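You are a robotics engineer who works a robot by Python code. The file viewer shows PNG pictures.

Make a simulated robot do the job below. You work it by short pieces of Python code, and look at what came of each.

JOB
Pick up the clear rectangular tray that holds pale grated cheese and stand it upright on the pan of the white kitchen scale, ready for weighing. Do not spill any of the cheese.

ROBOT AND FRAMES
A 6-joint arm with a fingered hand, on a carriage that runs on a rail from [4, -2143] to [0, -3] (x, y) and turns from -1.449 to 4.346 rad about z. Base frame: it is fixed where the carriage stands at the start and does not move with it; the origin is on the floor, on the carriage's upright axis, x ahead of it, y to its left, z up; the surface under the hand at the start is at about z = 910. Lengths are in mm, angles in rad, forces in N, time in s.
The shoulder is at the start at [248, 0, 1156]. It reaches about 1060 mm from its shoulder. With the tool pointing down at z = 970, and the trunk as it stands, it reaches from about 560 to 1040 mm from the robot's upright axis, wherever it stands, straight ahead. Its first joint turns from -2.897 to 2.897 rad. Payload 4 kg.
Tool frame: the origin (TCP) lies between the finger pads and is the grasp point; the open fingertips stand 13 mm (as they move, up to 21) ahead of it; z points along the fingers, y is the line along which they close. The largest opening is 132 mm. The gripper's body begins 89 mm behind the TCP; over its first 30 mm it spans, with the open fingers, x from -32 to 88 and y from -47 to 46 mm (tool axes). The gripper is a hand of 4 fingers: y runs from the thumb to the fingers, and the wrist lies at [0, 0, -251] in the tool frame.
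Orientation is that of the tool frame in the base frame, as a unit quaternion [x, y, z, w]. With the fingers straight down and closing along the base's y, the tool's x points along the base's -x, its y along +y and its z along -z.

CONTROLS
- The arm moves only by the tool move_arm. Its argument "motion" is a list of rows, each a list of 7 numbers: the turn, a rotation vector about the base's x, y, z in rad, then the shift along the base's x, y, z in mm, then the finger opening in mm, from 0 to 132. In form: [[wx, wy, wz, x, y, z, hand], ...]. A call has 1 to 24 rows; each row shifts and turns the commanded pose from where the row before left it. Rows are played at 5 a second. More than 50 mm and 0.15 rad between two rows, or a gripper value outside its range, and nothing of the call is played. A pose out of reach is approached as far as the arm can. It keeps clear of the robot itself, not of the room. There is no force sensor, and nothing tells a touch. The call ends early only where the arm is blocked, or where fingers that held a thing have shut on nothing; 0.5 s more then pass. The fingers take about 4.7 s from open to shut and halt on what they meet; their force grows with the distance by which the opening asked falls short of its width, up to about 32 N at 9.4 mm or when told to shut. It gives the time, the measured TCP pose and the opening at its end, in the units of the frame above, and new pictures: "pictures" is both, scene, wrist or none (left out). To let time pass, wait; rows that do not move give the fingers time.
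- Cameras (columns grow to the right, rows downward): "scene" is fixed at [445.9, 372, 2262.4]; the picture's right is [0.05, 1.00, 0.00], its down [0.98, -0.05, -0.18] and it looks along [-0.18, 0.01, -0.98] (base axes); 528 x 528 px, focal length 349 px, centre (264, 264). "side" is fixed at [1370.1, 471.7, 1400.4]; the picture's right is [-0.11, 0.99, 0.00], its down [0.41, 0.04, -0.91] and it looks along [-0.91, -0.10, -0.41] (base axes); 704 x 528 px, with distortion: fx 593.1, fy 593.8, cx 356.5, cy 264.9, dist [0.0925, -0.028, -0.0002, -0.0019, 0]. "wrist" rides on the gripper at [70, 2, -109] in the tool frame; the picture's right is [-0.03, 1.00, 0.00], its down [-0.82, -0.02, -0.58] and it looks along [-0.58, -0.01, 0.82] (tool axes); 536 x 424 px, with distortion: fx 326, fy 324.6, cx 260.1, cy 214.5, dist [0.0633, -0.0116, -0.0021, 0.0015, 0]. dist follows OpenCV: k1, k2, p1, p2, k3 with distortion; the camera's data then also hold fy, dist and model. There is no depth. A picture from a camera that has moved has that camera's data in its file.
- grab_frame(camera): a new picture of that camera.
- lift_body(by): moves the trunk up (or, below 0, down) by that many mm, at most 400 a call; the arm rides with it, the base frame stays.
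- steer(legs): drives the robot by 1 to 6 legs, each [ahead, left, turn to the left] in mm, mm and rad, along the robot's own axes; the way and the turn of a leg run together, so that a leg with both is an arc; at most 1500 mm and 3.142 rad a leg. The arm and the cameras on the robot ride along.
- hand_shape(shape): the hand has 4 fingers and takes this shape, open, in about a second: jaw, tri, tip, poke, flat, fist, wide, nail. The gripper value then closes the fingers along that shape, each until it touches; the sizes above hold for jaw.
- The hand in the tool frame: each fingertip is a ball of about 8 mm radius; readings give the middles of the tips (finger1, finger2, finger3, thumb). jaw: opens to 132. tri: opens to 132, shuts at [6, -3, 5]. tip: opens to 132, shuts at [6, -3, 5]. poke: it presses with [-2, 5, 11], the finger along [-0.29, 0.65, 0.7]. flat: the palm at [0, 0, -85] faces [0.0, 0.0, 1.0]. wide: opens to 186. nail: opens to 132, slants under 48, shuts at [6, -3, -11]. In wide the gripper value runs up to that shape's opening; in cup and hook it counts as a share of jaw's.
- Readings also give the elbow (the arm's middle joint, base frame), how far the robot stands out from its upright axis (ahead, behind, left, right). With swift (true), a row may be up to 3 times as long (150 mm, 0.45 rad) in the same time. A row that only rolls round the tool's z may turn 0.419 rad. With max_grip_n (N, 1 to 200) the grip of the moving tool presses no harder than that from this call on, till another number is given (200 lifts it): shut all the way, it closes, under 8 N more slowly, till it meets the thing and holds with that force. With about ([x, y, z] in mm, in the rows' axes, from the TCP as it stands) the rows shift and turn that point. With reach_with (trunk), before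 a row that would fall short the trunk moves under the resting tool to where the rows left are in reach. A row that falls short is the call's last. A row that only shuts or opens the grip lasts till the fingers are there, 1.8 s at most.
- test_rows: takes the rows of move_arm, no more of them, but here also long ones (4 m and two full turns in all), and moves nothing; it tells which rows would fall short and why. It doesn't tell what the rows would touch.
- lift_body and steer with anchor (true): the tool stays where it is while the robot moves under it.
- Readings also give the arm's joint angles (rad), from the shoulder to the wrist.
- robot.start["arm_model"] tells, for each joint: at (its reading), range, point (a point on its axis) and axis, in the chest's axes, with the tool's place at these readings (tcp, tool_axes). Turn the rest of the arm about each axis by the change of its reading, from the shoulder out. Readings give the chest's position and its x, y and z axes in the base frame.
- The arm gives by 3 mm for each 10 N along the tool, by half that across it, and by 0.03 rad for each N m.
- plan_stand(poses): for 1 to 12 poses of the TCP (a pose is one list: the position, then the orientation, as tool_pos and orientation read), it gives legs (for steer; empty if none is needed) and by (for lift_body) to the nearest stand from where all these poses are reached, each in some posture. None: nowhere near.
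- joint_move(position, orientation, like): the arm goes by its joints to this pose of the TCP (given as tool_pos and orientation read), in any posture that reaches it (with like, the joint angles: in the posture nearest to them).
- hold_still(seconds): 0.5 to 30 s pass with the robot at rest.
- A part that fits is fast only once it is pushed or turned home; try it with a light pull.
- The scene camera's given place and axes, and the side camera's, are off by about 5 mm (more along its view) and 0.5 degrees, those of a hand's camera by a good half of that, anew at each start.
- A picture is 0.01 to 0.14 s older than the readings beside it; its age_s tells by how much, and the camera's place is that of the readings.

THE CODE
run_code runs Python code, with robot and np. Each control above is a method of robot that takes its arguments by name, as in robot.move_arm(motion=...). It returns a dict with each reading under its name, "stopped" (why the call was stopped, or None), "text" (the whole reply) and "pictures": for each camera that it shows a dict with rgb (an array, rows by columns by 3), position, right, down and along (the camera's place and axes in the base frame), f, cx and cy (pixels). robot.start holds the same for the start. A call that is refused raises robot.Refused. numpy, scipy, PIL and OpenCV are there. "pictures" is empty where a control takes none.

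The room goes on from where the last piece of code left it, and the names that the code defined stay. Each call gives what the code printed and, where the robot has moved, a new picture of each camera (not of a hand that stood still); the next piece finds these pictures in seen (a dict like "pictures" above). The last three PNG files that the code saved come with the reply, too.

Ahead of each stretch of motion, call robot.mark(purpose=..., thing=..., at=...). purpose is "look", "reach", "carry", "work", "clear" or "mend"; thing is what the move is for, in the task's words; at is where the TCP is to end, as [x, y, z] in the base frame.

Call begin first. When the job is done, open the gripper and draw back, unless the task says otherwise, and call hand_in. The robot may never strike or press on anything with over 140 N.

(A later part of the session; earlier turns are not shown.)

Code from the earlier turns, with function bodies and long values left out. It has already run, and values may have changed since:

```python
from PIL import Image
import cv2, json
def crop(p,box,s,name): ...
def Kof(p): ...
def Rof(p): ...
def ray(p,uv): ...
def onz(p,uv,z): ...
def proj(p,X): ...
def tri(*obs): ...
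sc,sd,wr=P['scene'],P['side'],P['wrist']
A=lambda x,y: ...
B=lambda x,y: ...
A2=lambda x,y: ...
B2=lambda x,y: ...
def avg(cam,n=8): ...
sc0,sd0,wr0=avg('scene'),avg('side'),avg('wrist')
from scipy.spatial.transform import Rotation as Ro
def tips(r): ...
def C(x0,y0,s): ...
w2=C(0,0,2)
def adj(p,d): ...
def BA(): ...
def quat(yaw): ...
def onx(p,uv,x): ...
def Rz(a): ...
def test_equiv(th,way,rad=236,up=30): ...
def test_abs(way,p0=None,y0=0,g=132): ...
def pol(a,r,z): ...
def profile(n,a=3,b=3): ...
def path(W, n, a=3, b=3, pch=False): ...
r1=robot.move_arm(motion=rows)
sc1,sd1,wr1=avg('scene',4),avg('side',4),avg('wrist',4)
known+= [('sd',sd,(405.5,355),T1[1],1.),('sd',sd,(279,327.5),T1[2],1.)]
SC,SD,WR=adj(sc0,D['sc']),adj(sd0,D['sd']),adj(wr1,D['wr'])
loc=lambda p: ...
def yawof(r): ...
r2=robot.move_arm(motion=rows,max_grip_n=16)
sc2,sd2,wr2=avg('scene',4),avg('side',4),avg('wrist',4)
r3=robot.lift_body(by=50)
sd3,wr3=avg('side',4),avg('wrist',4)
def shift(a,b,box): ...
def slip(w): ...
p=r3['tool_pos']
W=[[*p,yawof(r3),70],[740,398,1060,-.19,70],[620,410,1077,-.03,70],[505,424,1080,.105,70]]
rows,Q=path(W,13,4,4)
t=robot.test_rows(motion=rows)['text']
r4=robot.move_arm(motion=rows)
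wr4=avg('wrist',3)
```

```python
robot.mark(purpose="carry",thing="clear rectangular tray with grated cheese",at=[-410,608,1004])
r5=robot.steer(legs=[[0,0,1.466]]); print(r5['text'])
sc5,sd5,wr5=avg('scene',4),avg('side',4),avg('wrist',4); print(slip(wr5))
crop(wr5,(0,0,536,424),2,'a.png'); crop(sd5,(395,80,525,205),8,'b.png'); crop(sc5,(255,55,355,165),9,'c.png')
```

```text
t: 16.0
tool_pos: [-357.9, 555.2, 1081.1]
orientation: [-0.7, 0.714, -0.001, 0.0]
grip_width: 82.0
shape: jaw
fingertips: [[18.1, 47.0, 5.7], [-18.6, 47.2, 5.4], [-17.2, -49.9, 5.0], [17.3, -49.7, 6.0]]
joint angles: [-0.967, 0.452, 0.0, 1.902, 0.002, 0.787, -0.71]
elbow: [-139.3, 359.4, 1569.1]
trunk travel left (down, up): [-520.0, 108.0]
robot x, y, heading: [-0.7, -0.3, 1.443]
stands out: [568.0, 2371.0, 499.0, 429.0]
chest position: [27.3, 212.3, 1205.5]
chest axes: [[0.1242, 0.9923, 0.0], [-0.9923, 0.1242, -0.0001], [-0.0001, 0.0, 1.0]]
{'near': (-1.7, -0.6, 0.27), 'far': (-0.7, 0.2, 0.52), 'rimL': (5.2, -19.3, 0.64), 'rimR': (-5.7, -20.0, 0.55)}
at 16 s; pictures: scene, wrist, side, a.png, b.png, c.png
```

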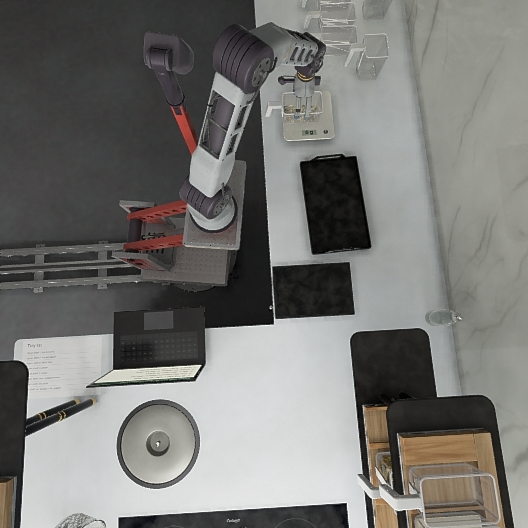

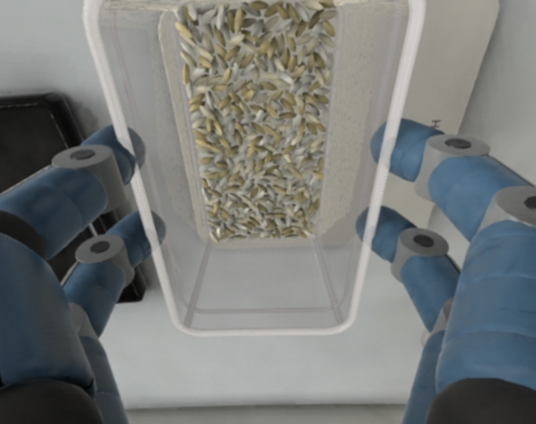

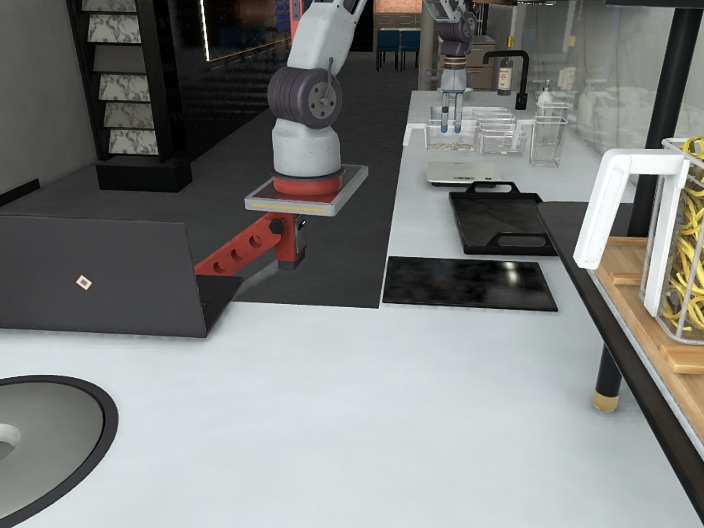

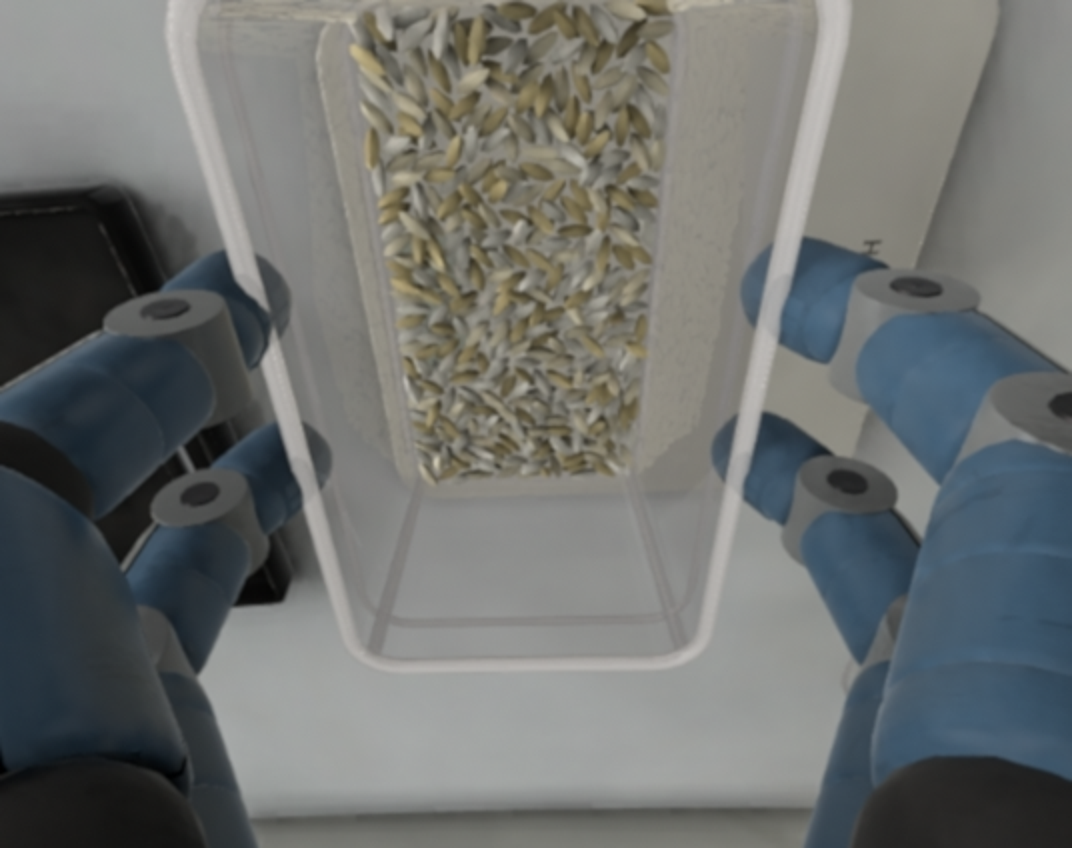

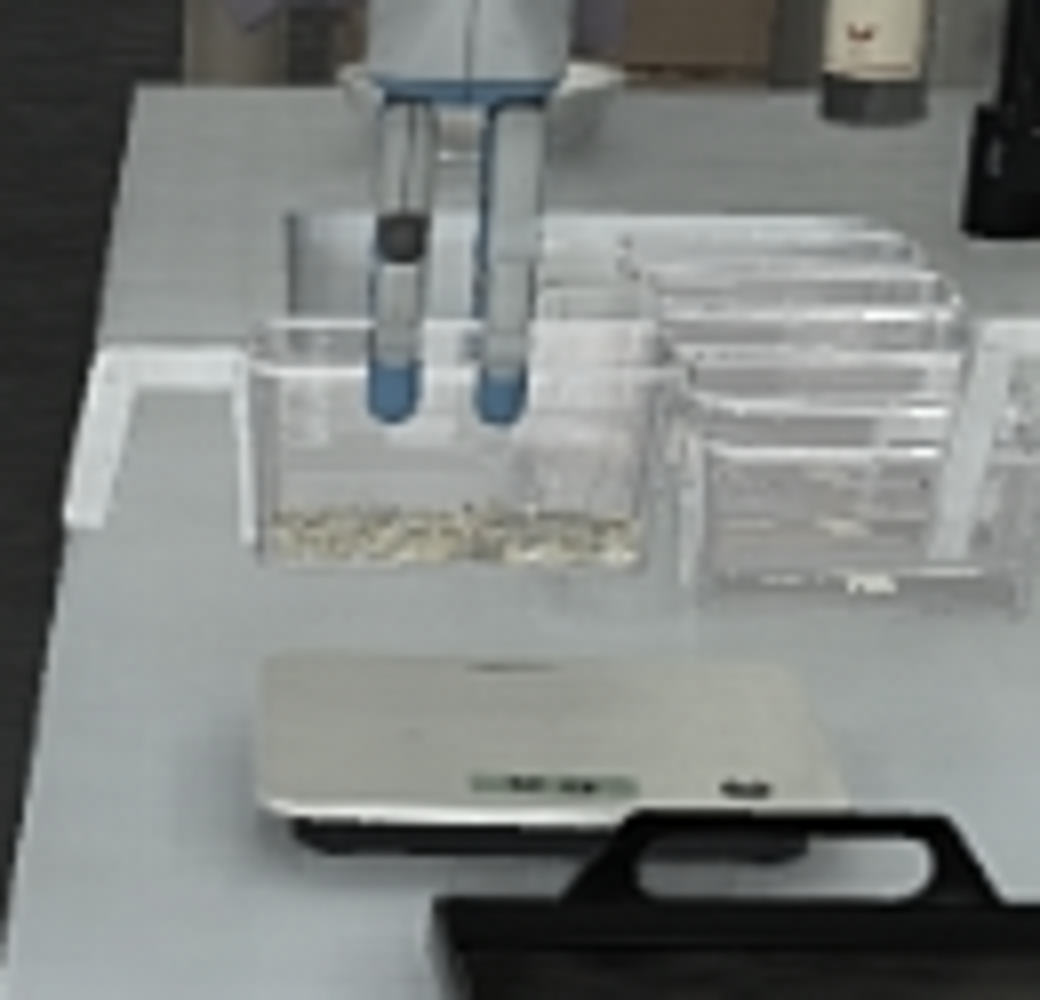

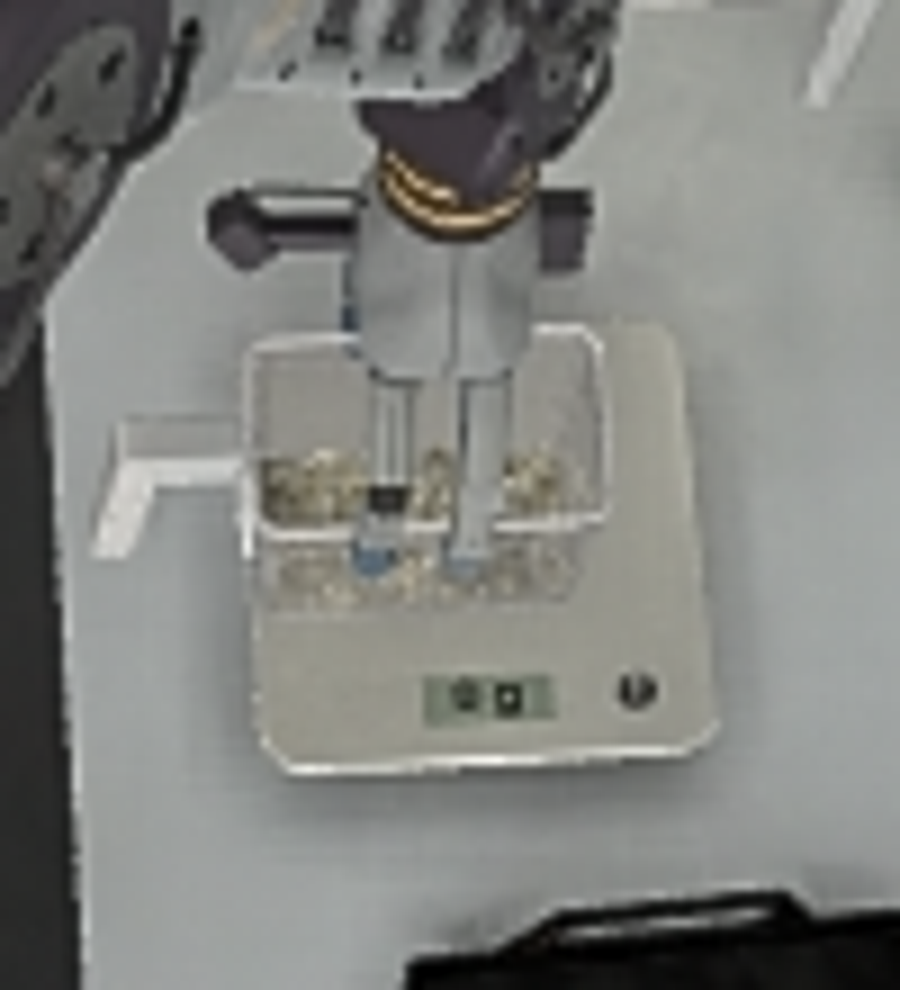

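```python
T5=tips(r5); b7=C(395,80,8); a7=C(255,55,9)
print((proj(SD,T5)+.5-[395,80])*8); print((proj(SC,T5)+.5-[255,55])*9)
known+=[('sd',sd,b7(393,398),T5[3],.4),('sd',sd,b7(501,401),T5[2],.4),('sc',sc,a7(373,556),T5[3],.5),('sc',sc,a7(462,555),T5[2],.5)]
D,X=BA()
SC,SD,WR=adj(sc0,D['sc']),adj(sd0,D['sd']),adj(wr5,D['wr'])
for z in (930,936,942):
    print(z,'wrist +x',[onz(WR,w2(*c),z)[:2] for c in [(318,60),(356,250),(400,460)]],'-x',[onz(WR,w2(*c),z)[:2] for c in [(992,45),(920,260),(857,450)]],'+y',[onz(WR,w2(*c),z)[:2] for c in [(450,497),(690,492)]])
    print('  scene',[onz(SC,A2(*c),z)[:2] for c in [(430,160),(470,735),(148,460),(750,440)]])
print('pan front edge top, base bottom',onx(SD,B2(350,366),-296),onx(SD,B2(350,422),-305))
print('tray bottom near edge', onx(SD,b7(450,567),-358+37), onx(SD,b7(560,372),-358+44))
```

```text
[[387.6 344.1]
 [489.9 345.3]
 [493.  396.8]
 [391.5 397.4]]
[[361.9 343.9]
 [449.5 340.4]
 [459.2 551.2]
 [375.6 554.7]]
cost 18.58223670243133 133
sc [-0.45, 0.12, 0.41] [2.  2.8 1.1]
sd [0.13, -0.02, -0.08] [ 1.1 -1.6  0.9]
wr [-0.09, 0.02, -0.12] [1.1 0.3 4.5]
b1 [425.6 720.7 915.7]
b2 [223.9 720.3 915.7]
b3 [427.  418.8 915.7]
b4 [224.6 418.1 915.8]
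cc [446.7 413.  909.8]
btn [-323.6  670.   936.7]
dsp [-322.6  602.5  936.8]
logo [-493.8  597.3  936.7]
spot [-391.1  554.4  936.6]
r1 [901.4 328.8 981.4]
r2 [926.3 407.6 981.5]
r3 [789.8 447.7 982.6]
r4 [767.  372.  980.9]
h1 [725.7 416.1 982.3]
leg [685.3 727.8 925. ]
930 wrist +x [array([-293.5,  512. ]), array([-293.3,  576.7]), array([-294.6,  683.2])] -x [array([-515.5,  519.5]), array([-516.3,  591.7]), array([-516.4,  686.3])] +y [array([-316.7,  708.5]), array([-439.9,  710.2])]
  scene [array([-517.5,  603. ]), array([-297.4,  600.3]), array([-406.9,  496.2]), array([-403.2,  706.4])]
936 wrist +x [array([-295.1,  511.4]), array([-295. ,  574.5]), array([-296.2,  678.6])] -x [array([-511.9,  518.8]), array([-512.7,  589.2]), array([-512.8,  681.6])] +y [array([-317.8,  703.3]), array([-438.1,  704.9])]
  scene [array([-513.2,  602. ]), array([-294. ,  599.3]), array([-403.1,  495.6]), array([-399.4,  704.9])]
942 wrist +x [array([-296.8,  510.8]), array([-296.6,  572.4]), array([-297.8,  673.9])] -x [array([-508.3,  518. ]), array([-509.1,  586.7]), array([-509.2,  677. ])] +y [array([-318.9,  698.1]), array([-436.3,  699.7])]
  scene [array([-508.8,  601. ]), array([-290.6,  598.3]), array([-399.2,  495.1]), array([-395.6,  703.4])]
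pan front edge top, base bottom [-296.   572.4  936.1] [-305.   574.2  915.4]
tray bottom near edge [-321.   560.5 1014.9] [-314.   592.8 1084.3]
at 16 s; pictures: none, as the robot has not moved
```

```python
p=r5['tool_pos']
W=[[*p,yawof(r5),70],[-390,588,1064,1.565,70],[-405,603,1036,1.571,70],[-407,605,1011,1.571,70]]
rows,Q=path(W,8,2,3,pch=True)
rows+=[[0,0,0,0,0,-3.5,70],[0,0,0,0,0,-2.3,70],[0,0,0,0,0,-1.7,70]]
t=robot.test_rows(motion=rows)['text']; print(t); assert t.startswith('every')
robot.mark(purpose="carry",thing="clear rectangular tray with grated cheese",at=[-407,605,1004])
r6=robot.move_arm(motion=rows); print(r6['text'])
sc6,sd6,wr6=avg('scene',4),avg('side',4),avg('wrist',4)
print([shift(wr5,wr6,b) for b in [(205,30,315,80),(215,185,310,232),(170,305,215,340),(315,303,358,338),(78,0,110,40),(400,0,432,40)]])
crop(wr6,(0,0,536,424),2,'a.png'); crop(sd6,(395,80,525,205),8,'b.png'); crop(sc6,(255,55,355,165),9,'c.png')
```

```text
len 111 maxstep 20.1 maxturn 0.006
every row is in reach
fingertips at the last pose, as now bent (base frame): [[-455.0, 587.0, 997.0], [-455.0, 623.0, 997.0], [-358.0, 623.0, 998.0], [-358.0, 587.0, 997.0]]
t: 18.6
tool_pos: [-406.9, 603.5, 1004.4]
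orientation: [0.708, -0.707, 0.001, 0.0]
grip_width: 82.0
shape: jaw
fingertips: [[18.1, 47.0, 5.7], [-18.6, 47.2, 5.4], [-17.2, -49.9, 5.0], [17.3, -49.7, 6.0]]
joint angles: [-0.96, 0.693, 0.0, 1.707, 0.002, 0.744, -0.737]
elbow: [-195.4, 414.3, 1506.1]
joints allow a turn about the tool's z of: [3.665, -2.269]
trunk travel left (down, up): [-520.0, 108.0]
robot x, y, heading: [-0.7, -0.3, 1.443]
stands out: [611.0, 2371.0, 553.0, 429.0]
chest position: [27.4, 212.2, 1205.5]
chest axes: [[0.124, 0.9923, 0.0], [-0.9923, 0.124, 0.0], [0.0, 0.0, 1.0]]
[(0.6, -0.5, 0.53), (0.3, -0.8, 0.72), (0.1, -0.1, 0.95), (-0.2, -0.2, 0.95), (-1.0, 0.0, 0.98), (0.2, 3.0, 0.98)]
at 19 s; pictures: scene, wrist, side, a.png, b.png, c.png
```

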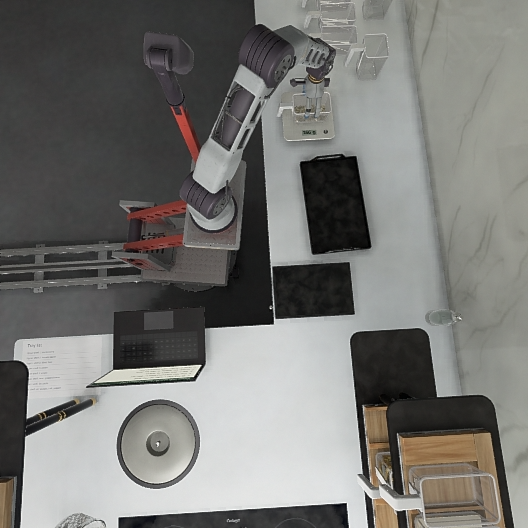

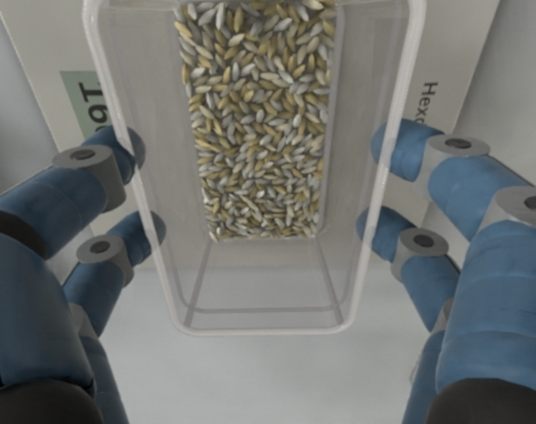

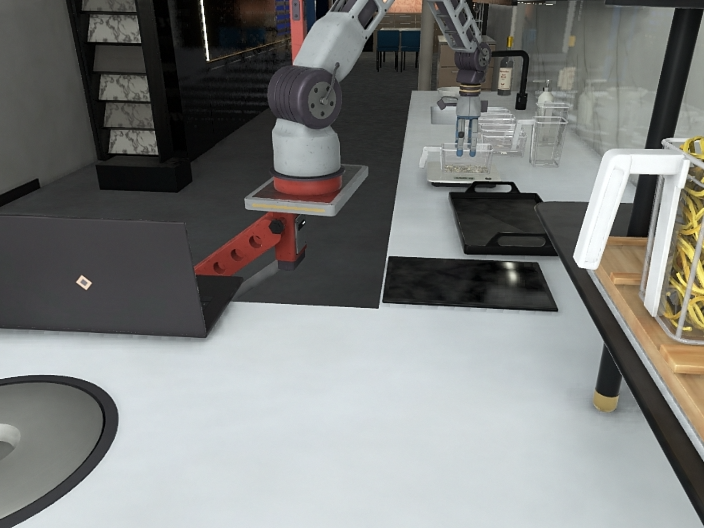

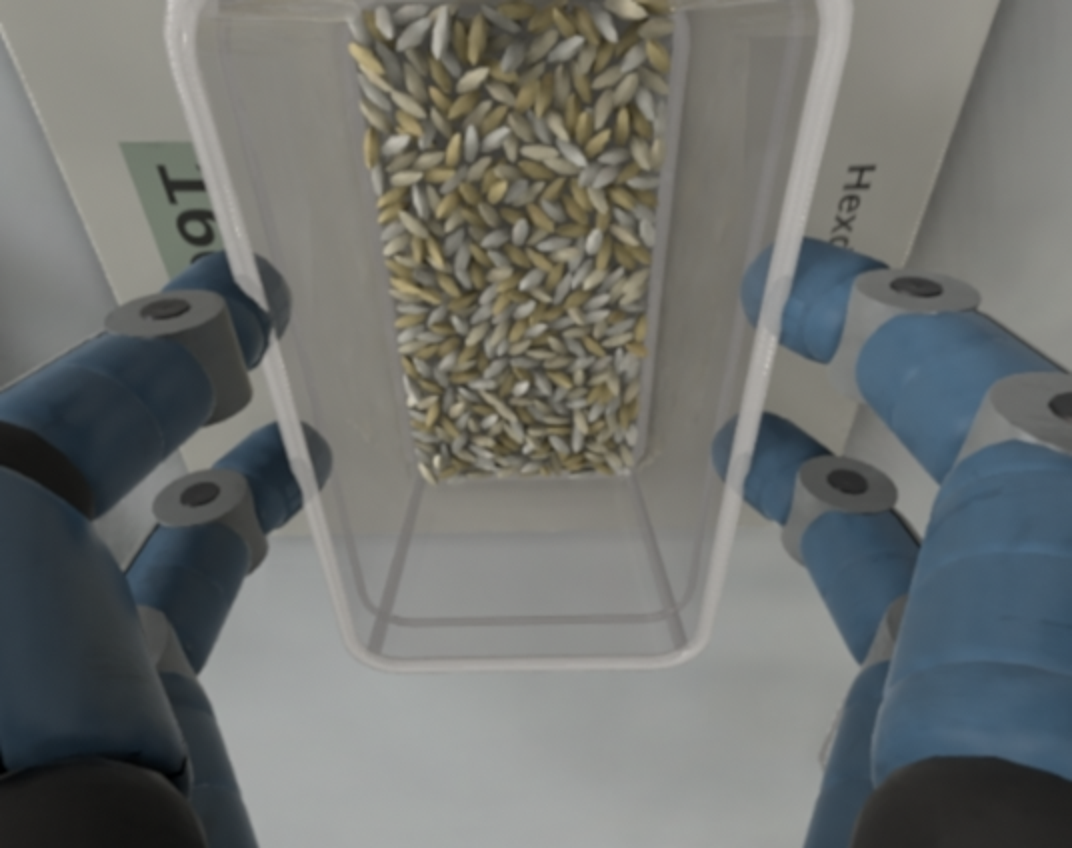

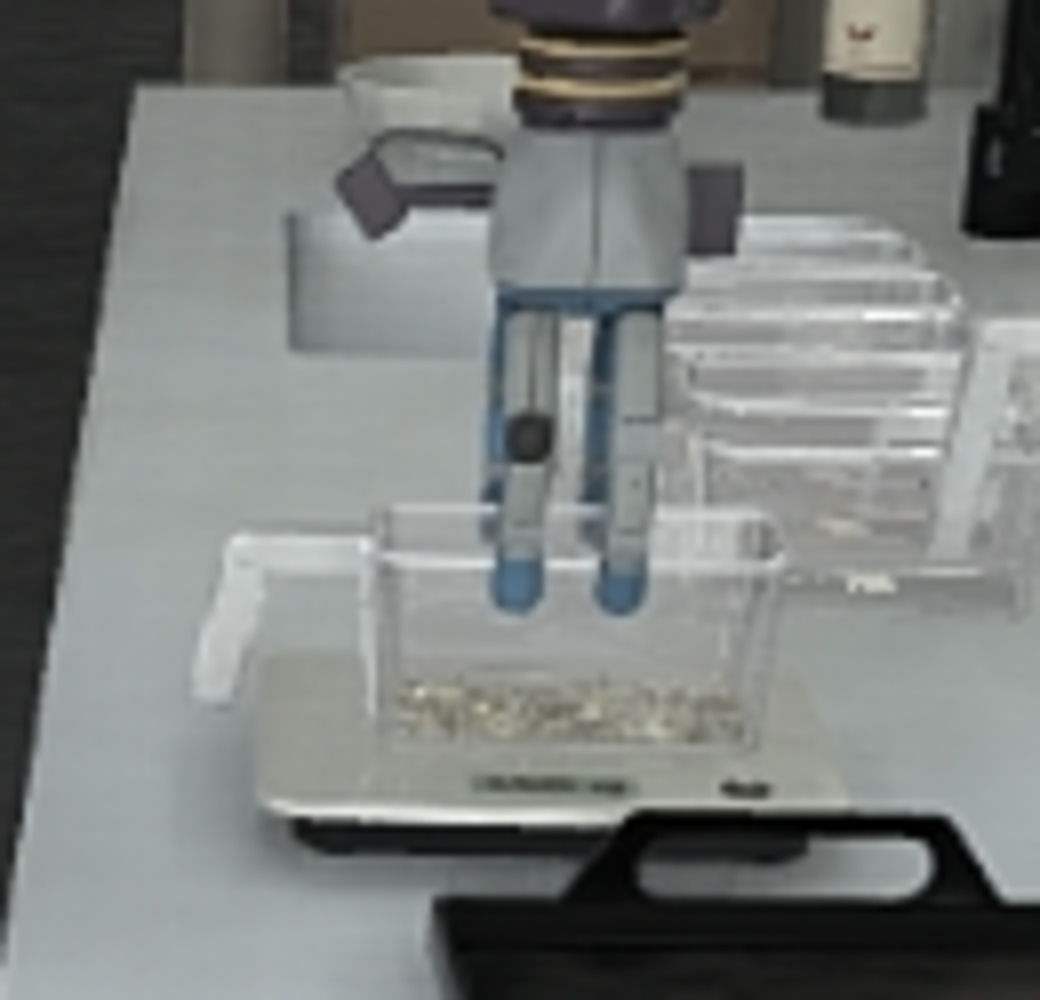

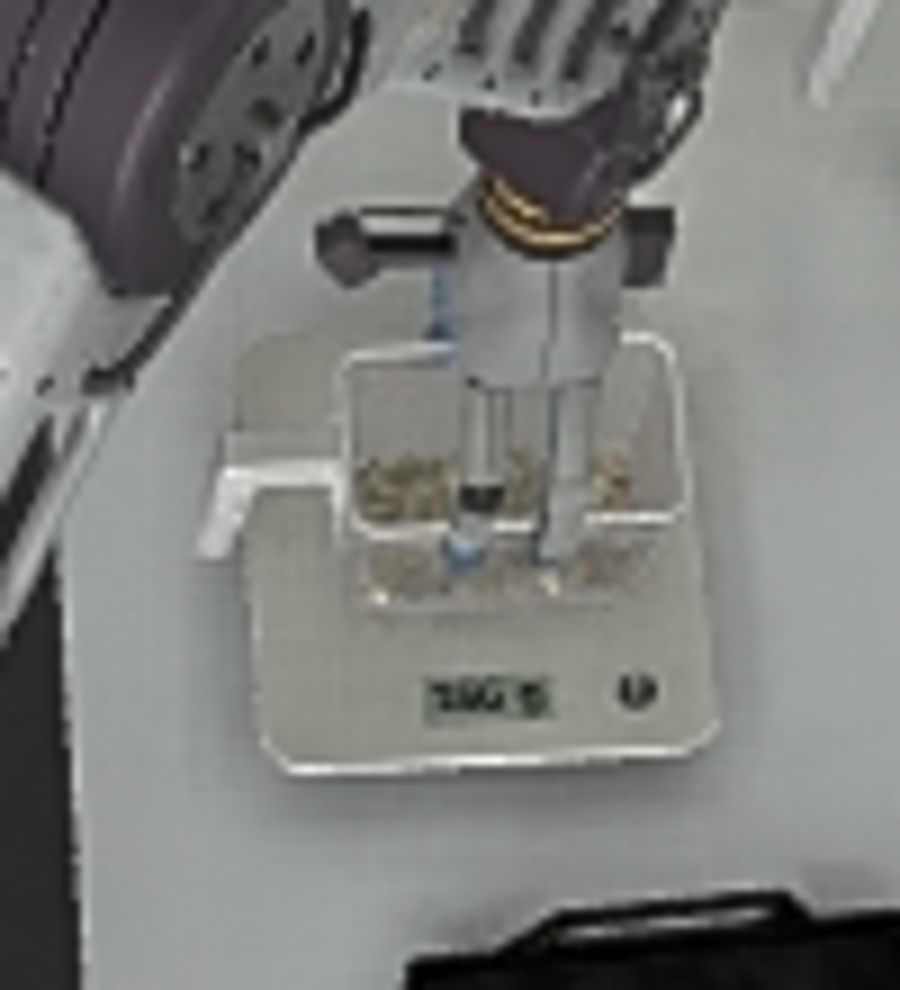

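```python
p=r6['tool_pos']; y=yawof(r6)
W=[[*p,y,114],[p[0],p[1]-1,1045,y,126],[p[0]+4,p[1]-22,1105,y,132],[p[0]+12,p[1]-65,1160,y,132]]
rows,Q=path(W,7,2,2,pch=True)
rows=[[0,0,0,0,0,0,114]]+rows
t=robot.test_rows(motion=rows)['text']; print(t); assert t.startswith('every')
robot.mark(purpose="clear",thing="clear rectangular tray with grated cheese",at=[float(v) for v in Q[-1,:3]])
r7=robot.move_arm(motion=rows); print(r7['text'])
sc7,sd7,wr7=avg('scene',6),avg('side',6),avg('wrist',4)
crop(wr7,(0,0,536,424),2,'a.png'); crop(sd7,(395,80,525,205),8,'b.png')
d1=np.abs(sc7['rgb']-sc0['rgb']).mean(2); d2=np.abs(sd7['rgb']-sd0['rgb']).mean(2)
Image.fromarray(np.clip(np.c_[d1,d2]*5,0,255).astype(np.uint8)).save('c.png')
```

```text
len 175 maxstep 35.1 maxturn 0.000
every row is in reach
fingertips at the last pose, as now bent (base frame): [[-443.0, 522.0, 1153.0], [-443.0, 558.0, 1153.0], [-346.0, 558.0, 1154.0], [-346.0, 522.0, 1153.0]]
t: 21.9
tool_pos: [-397.1, 536.6, 1161.9]
orientation: [0.708, -0.707, 0.0, 0.0]
grip_width: 131.4
shape: jaw
fingertips: [[18.2, 72.9, 5.1], [-17.9, 74.2, 5.0], [-18.4, -74.6, 5.6], [17.8, -73.8, 5.3]]
joint angles: [-1.04, 0.384, 0.0, 1.761, 0.002, 0.997, -0.654]
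elbow: [-127.7, 331.0, 1579.8]
joints allow a turn about the tool's z of: [3.665, -2.269]
trunk travel left (down, up): [-520.0, 108.0]
robot x, y, heading: [-0.7, -0.2, 1.443]
stands out: [542.0, 2371.0, 546.0, 429.0]
chest position: [27.3, 212.3, 1205.5]
chest axes: [[0.124, 0.9923, 0.0], [-0.9923, 0.124, 0.0], [0.0, 0.0, 1.0]]
at 22 s; pictures: scene, wrist, side, a.png, b.png, c.png
```

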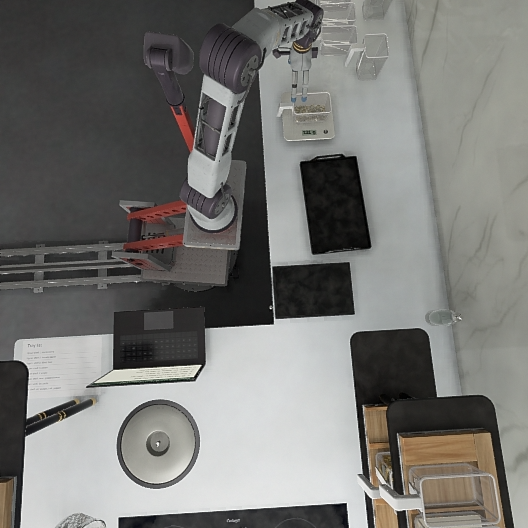

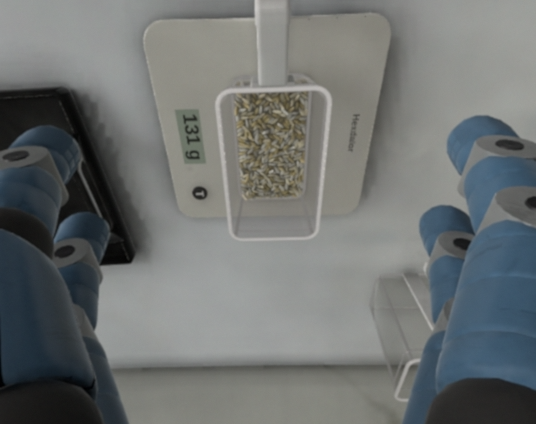

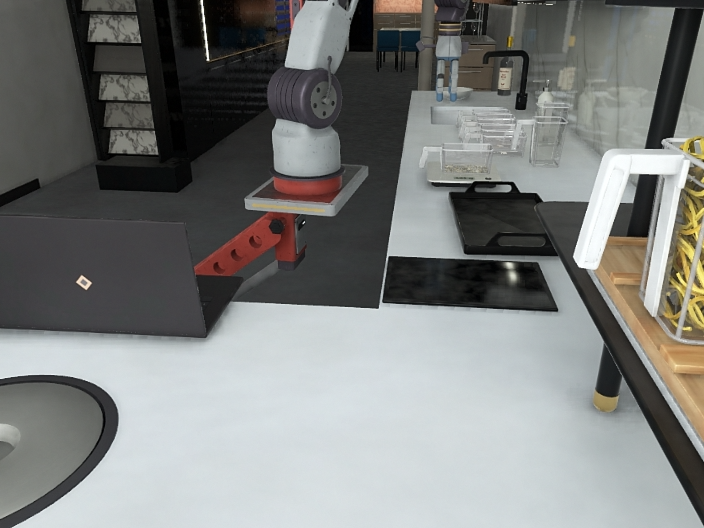

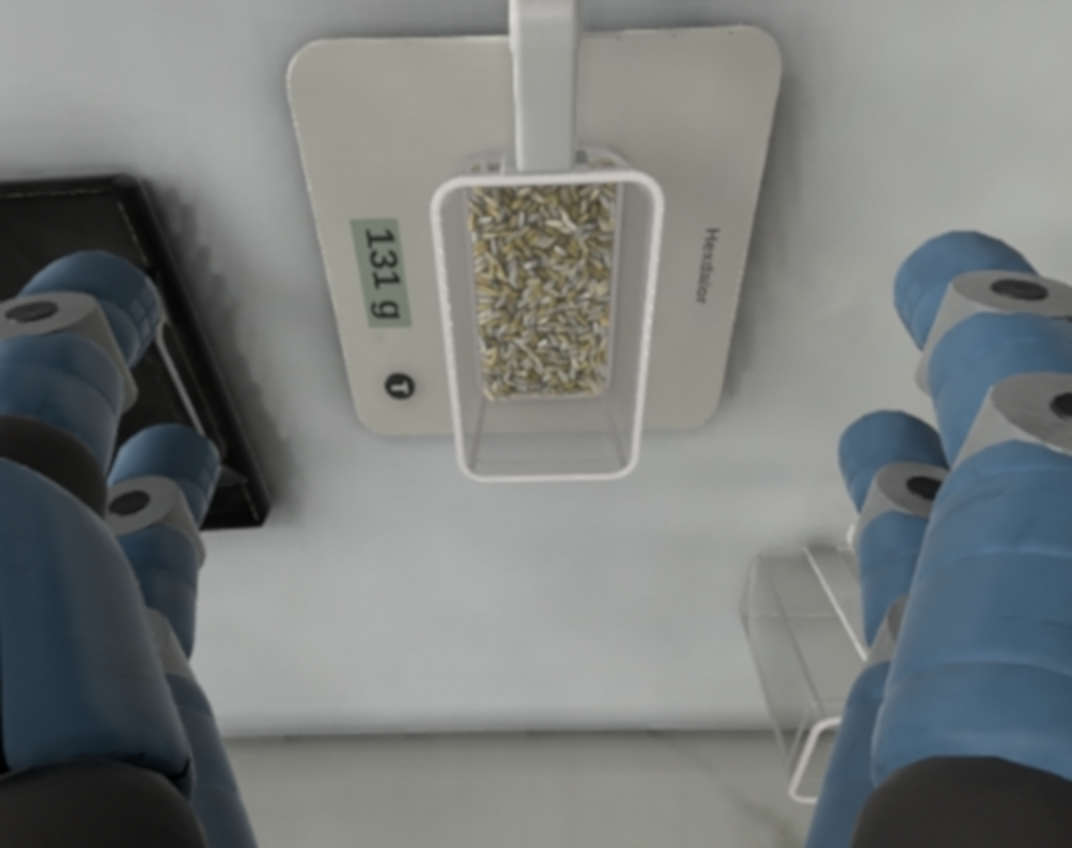

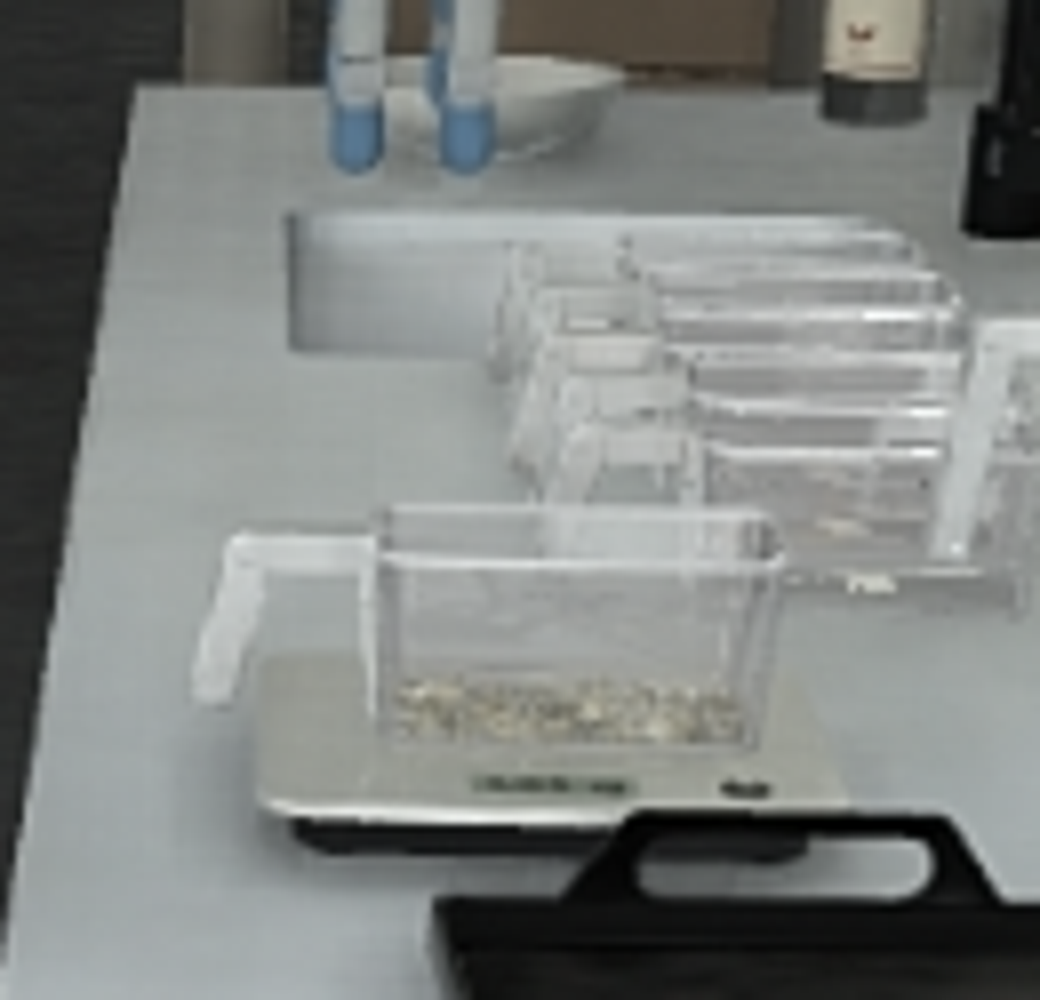

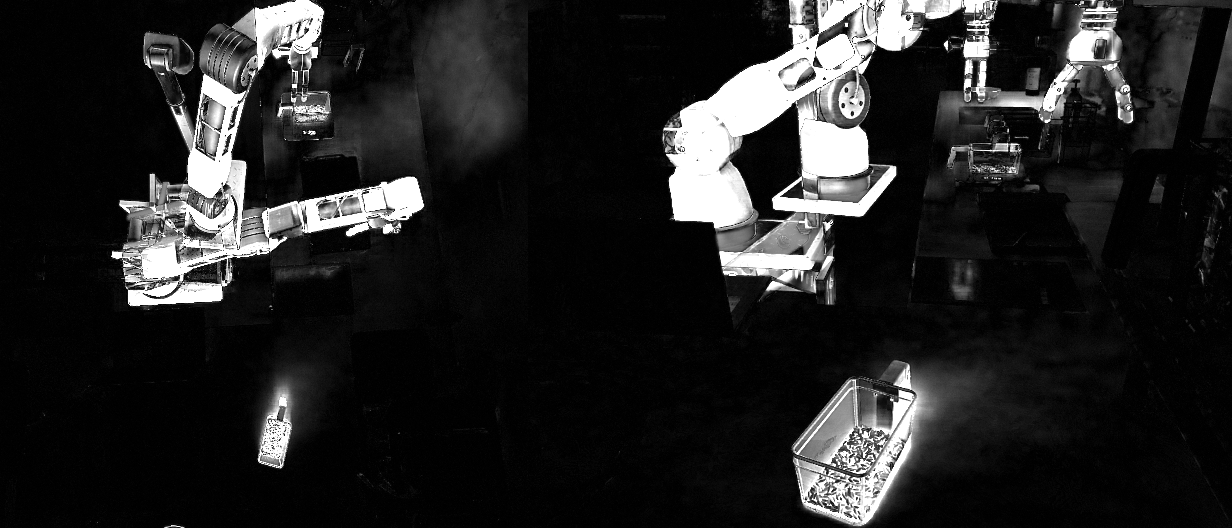

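```python
ims=[p['rgb'][498:528,110:360] for p in (sc0,sc1,sc2,sc5,sc7)]
Image.fromarray(np.vstack(ims).astype(np.uint8)).resize((1250,750),Image.BICUBIC).save('a.png')
WR=adj(wr7,D['wr'])
print([onz(WR,w2(*c),1008) for c in [(443,188),(650,182),(469,473),(630,470)]])
```

```text
[array([-368.2,  539.9, 1008. ]), array([-446.6,  539.8, 1008. ]), array([-368.1,  680.2, 1008. ]), array([-449.7,  680. , 1008. ])]
at 22 s; pictures: a.png
```

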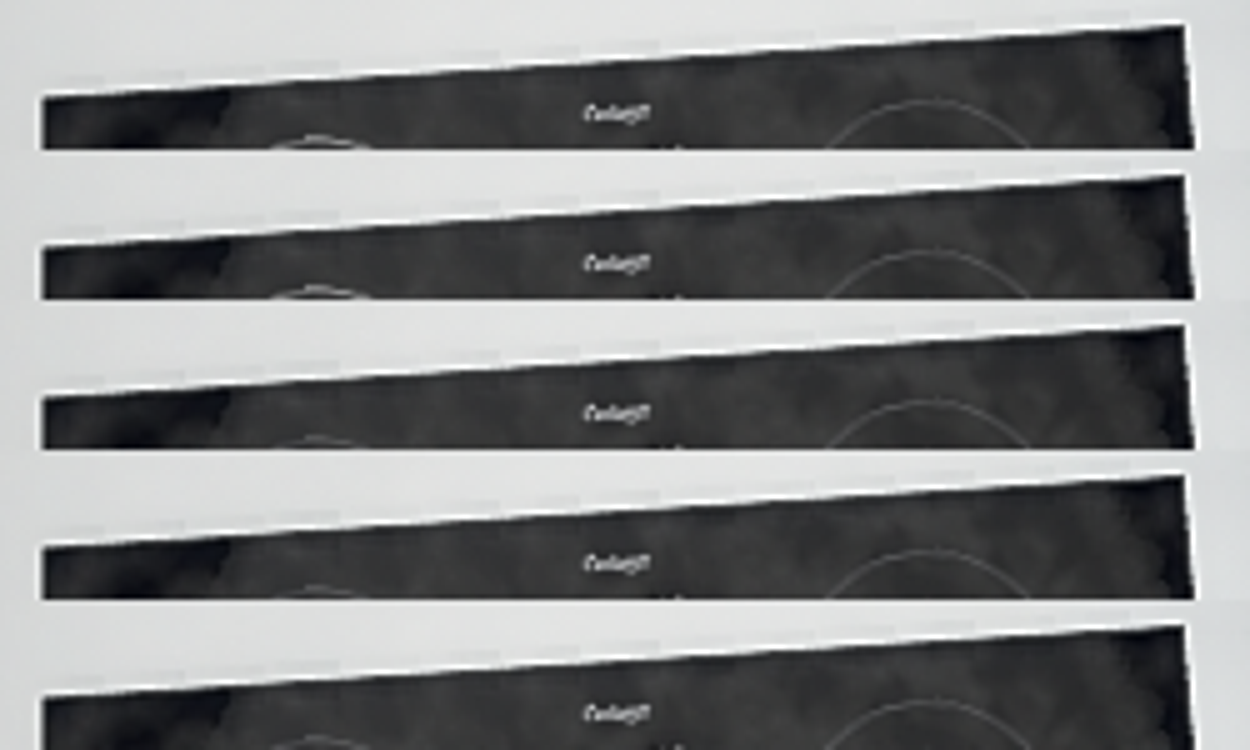

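Request:
hand_in()

```text
Handed in.
```

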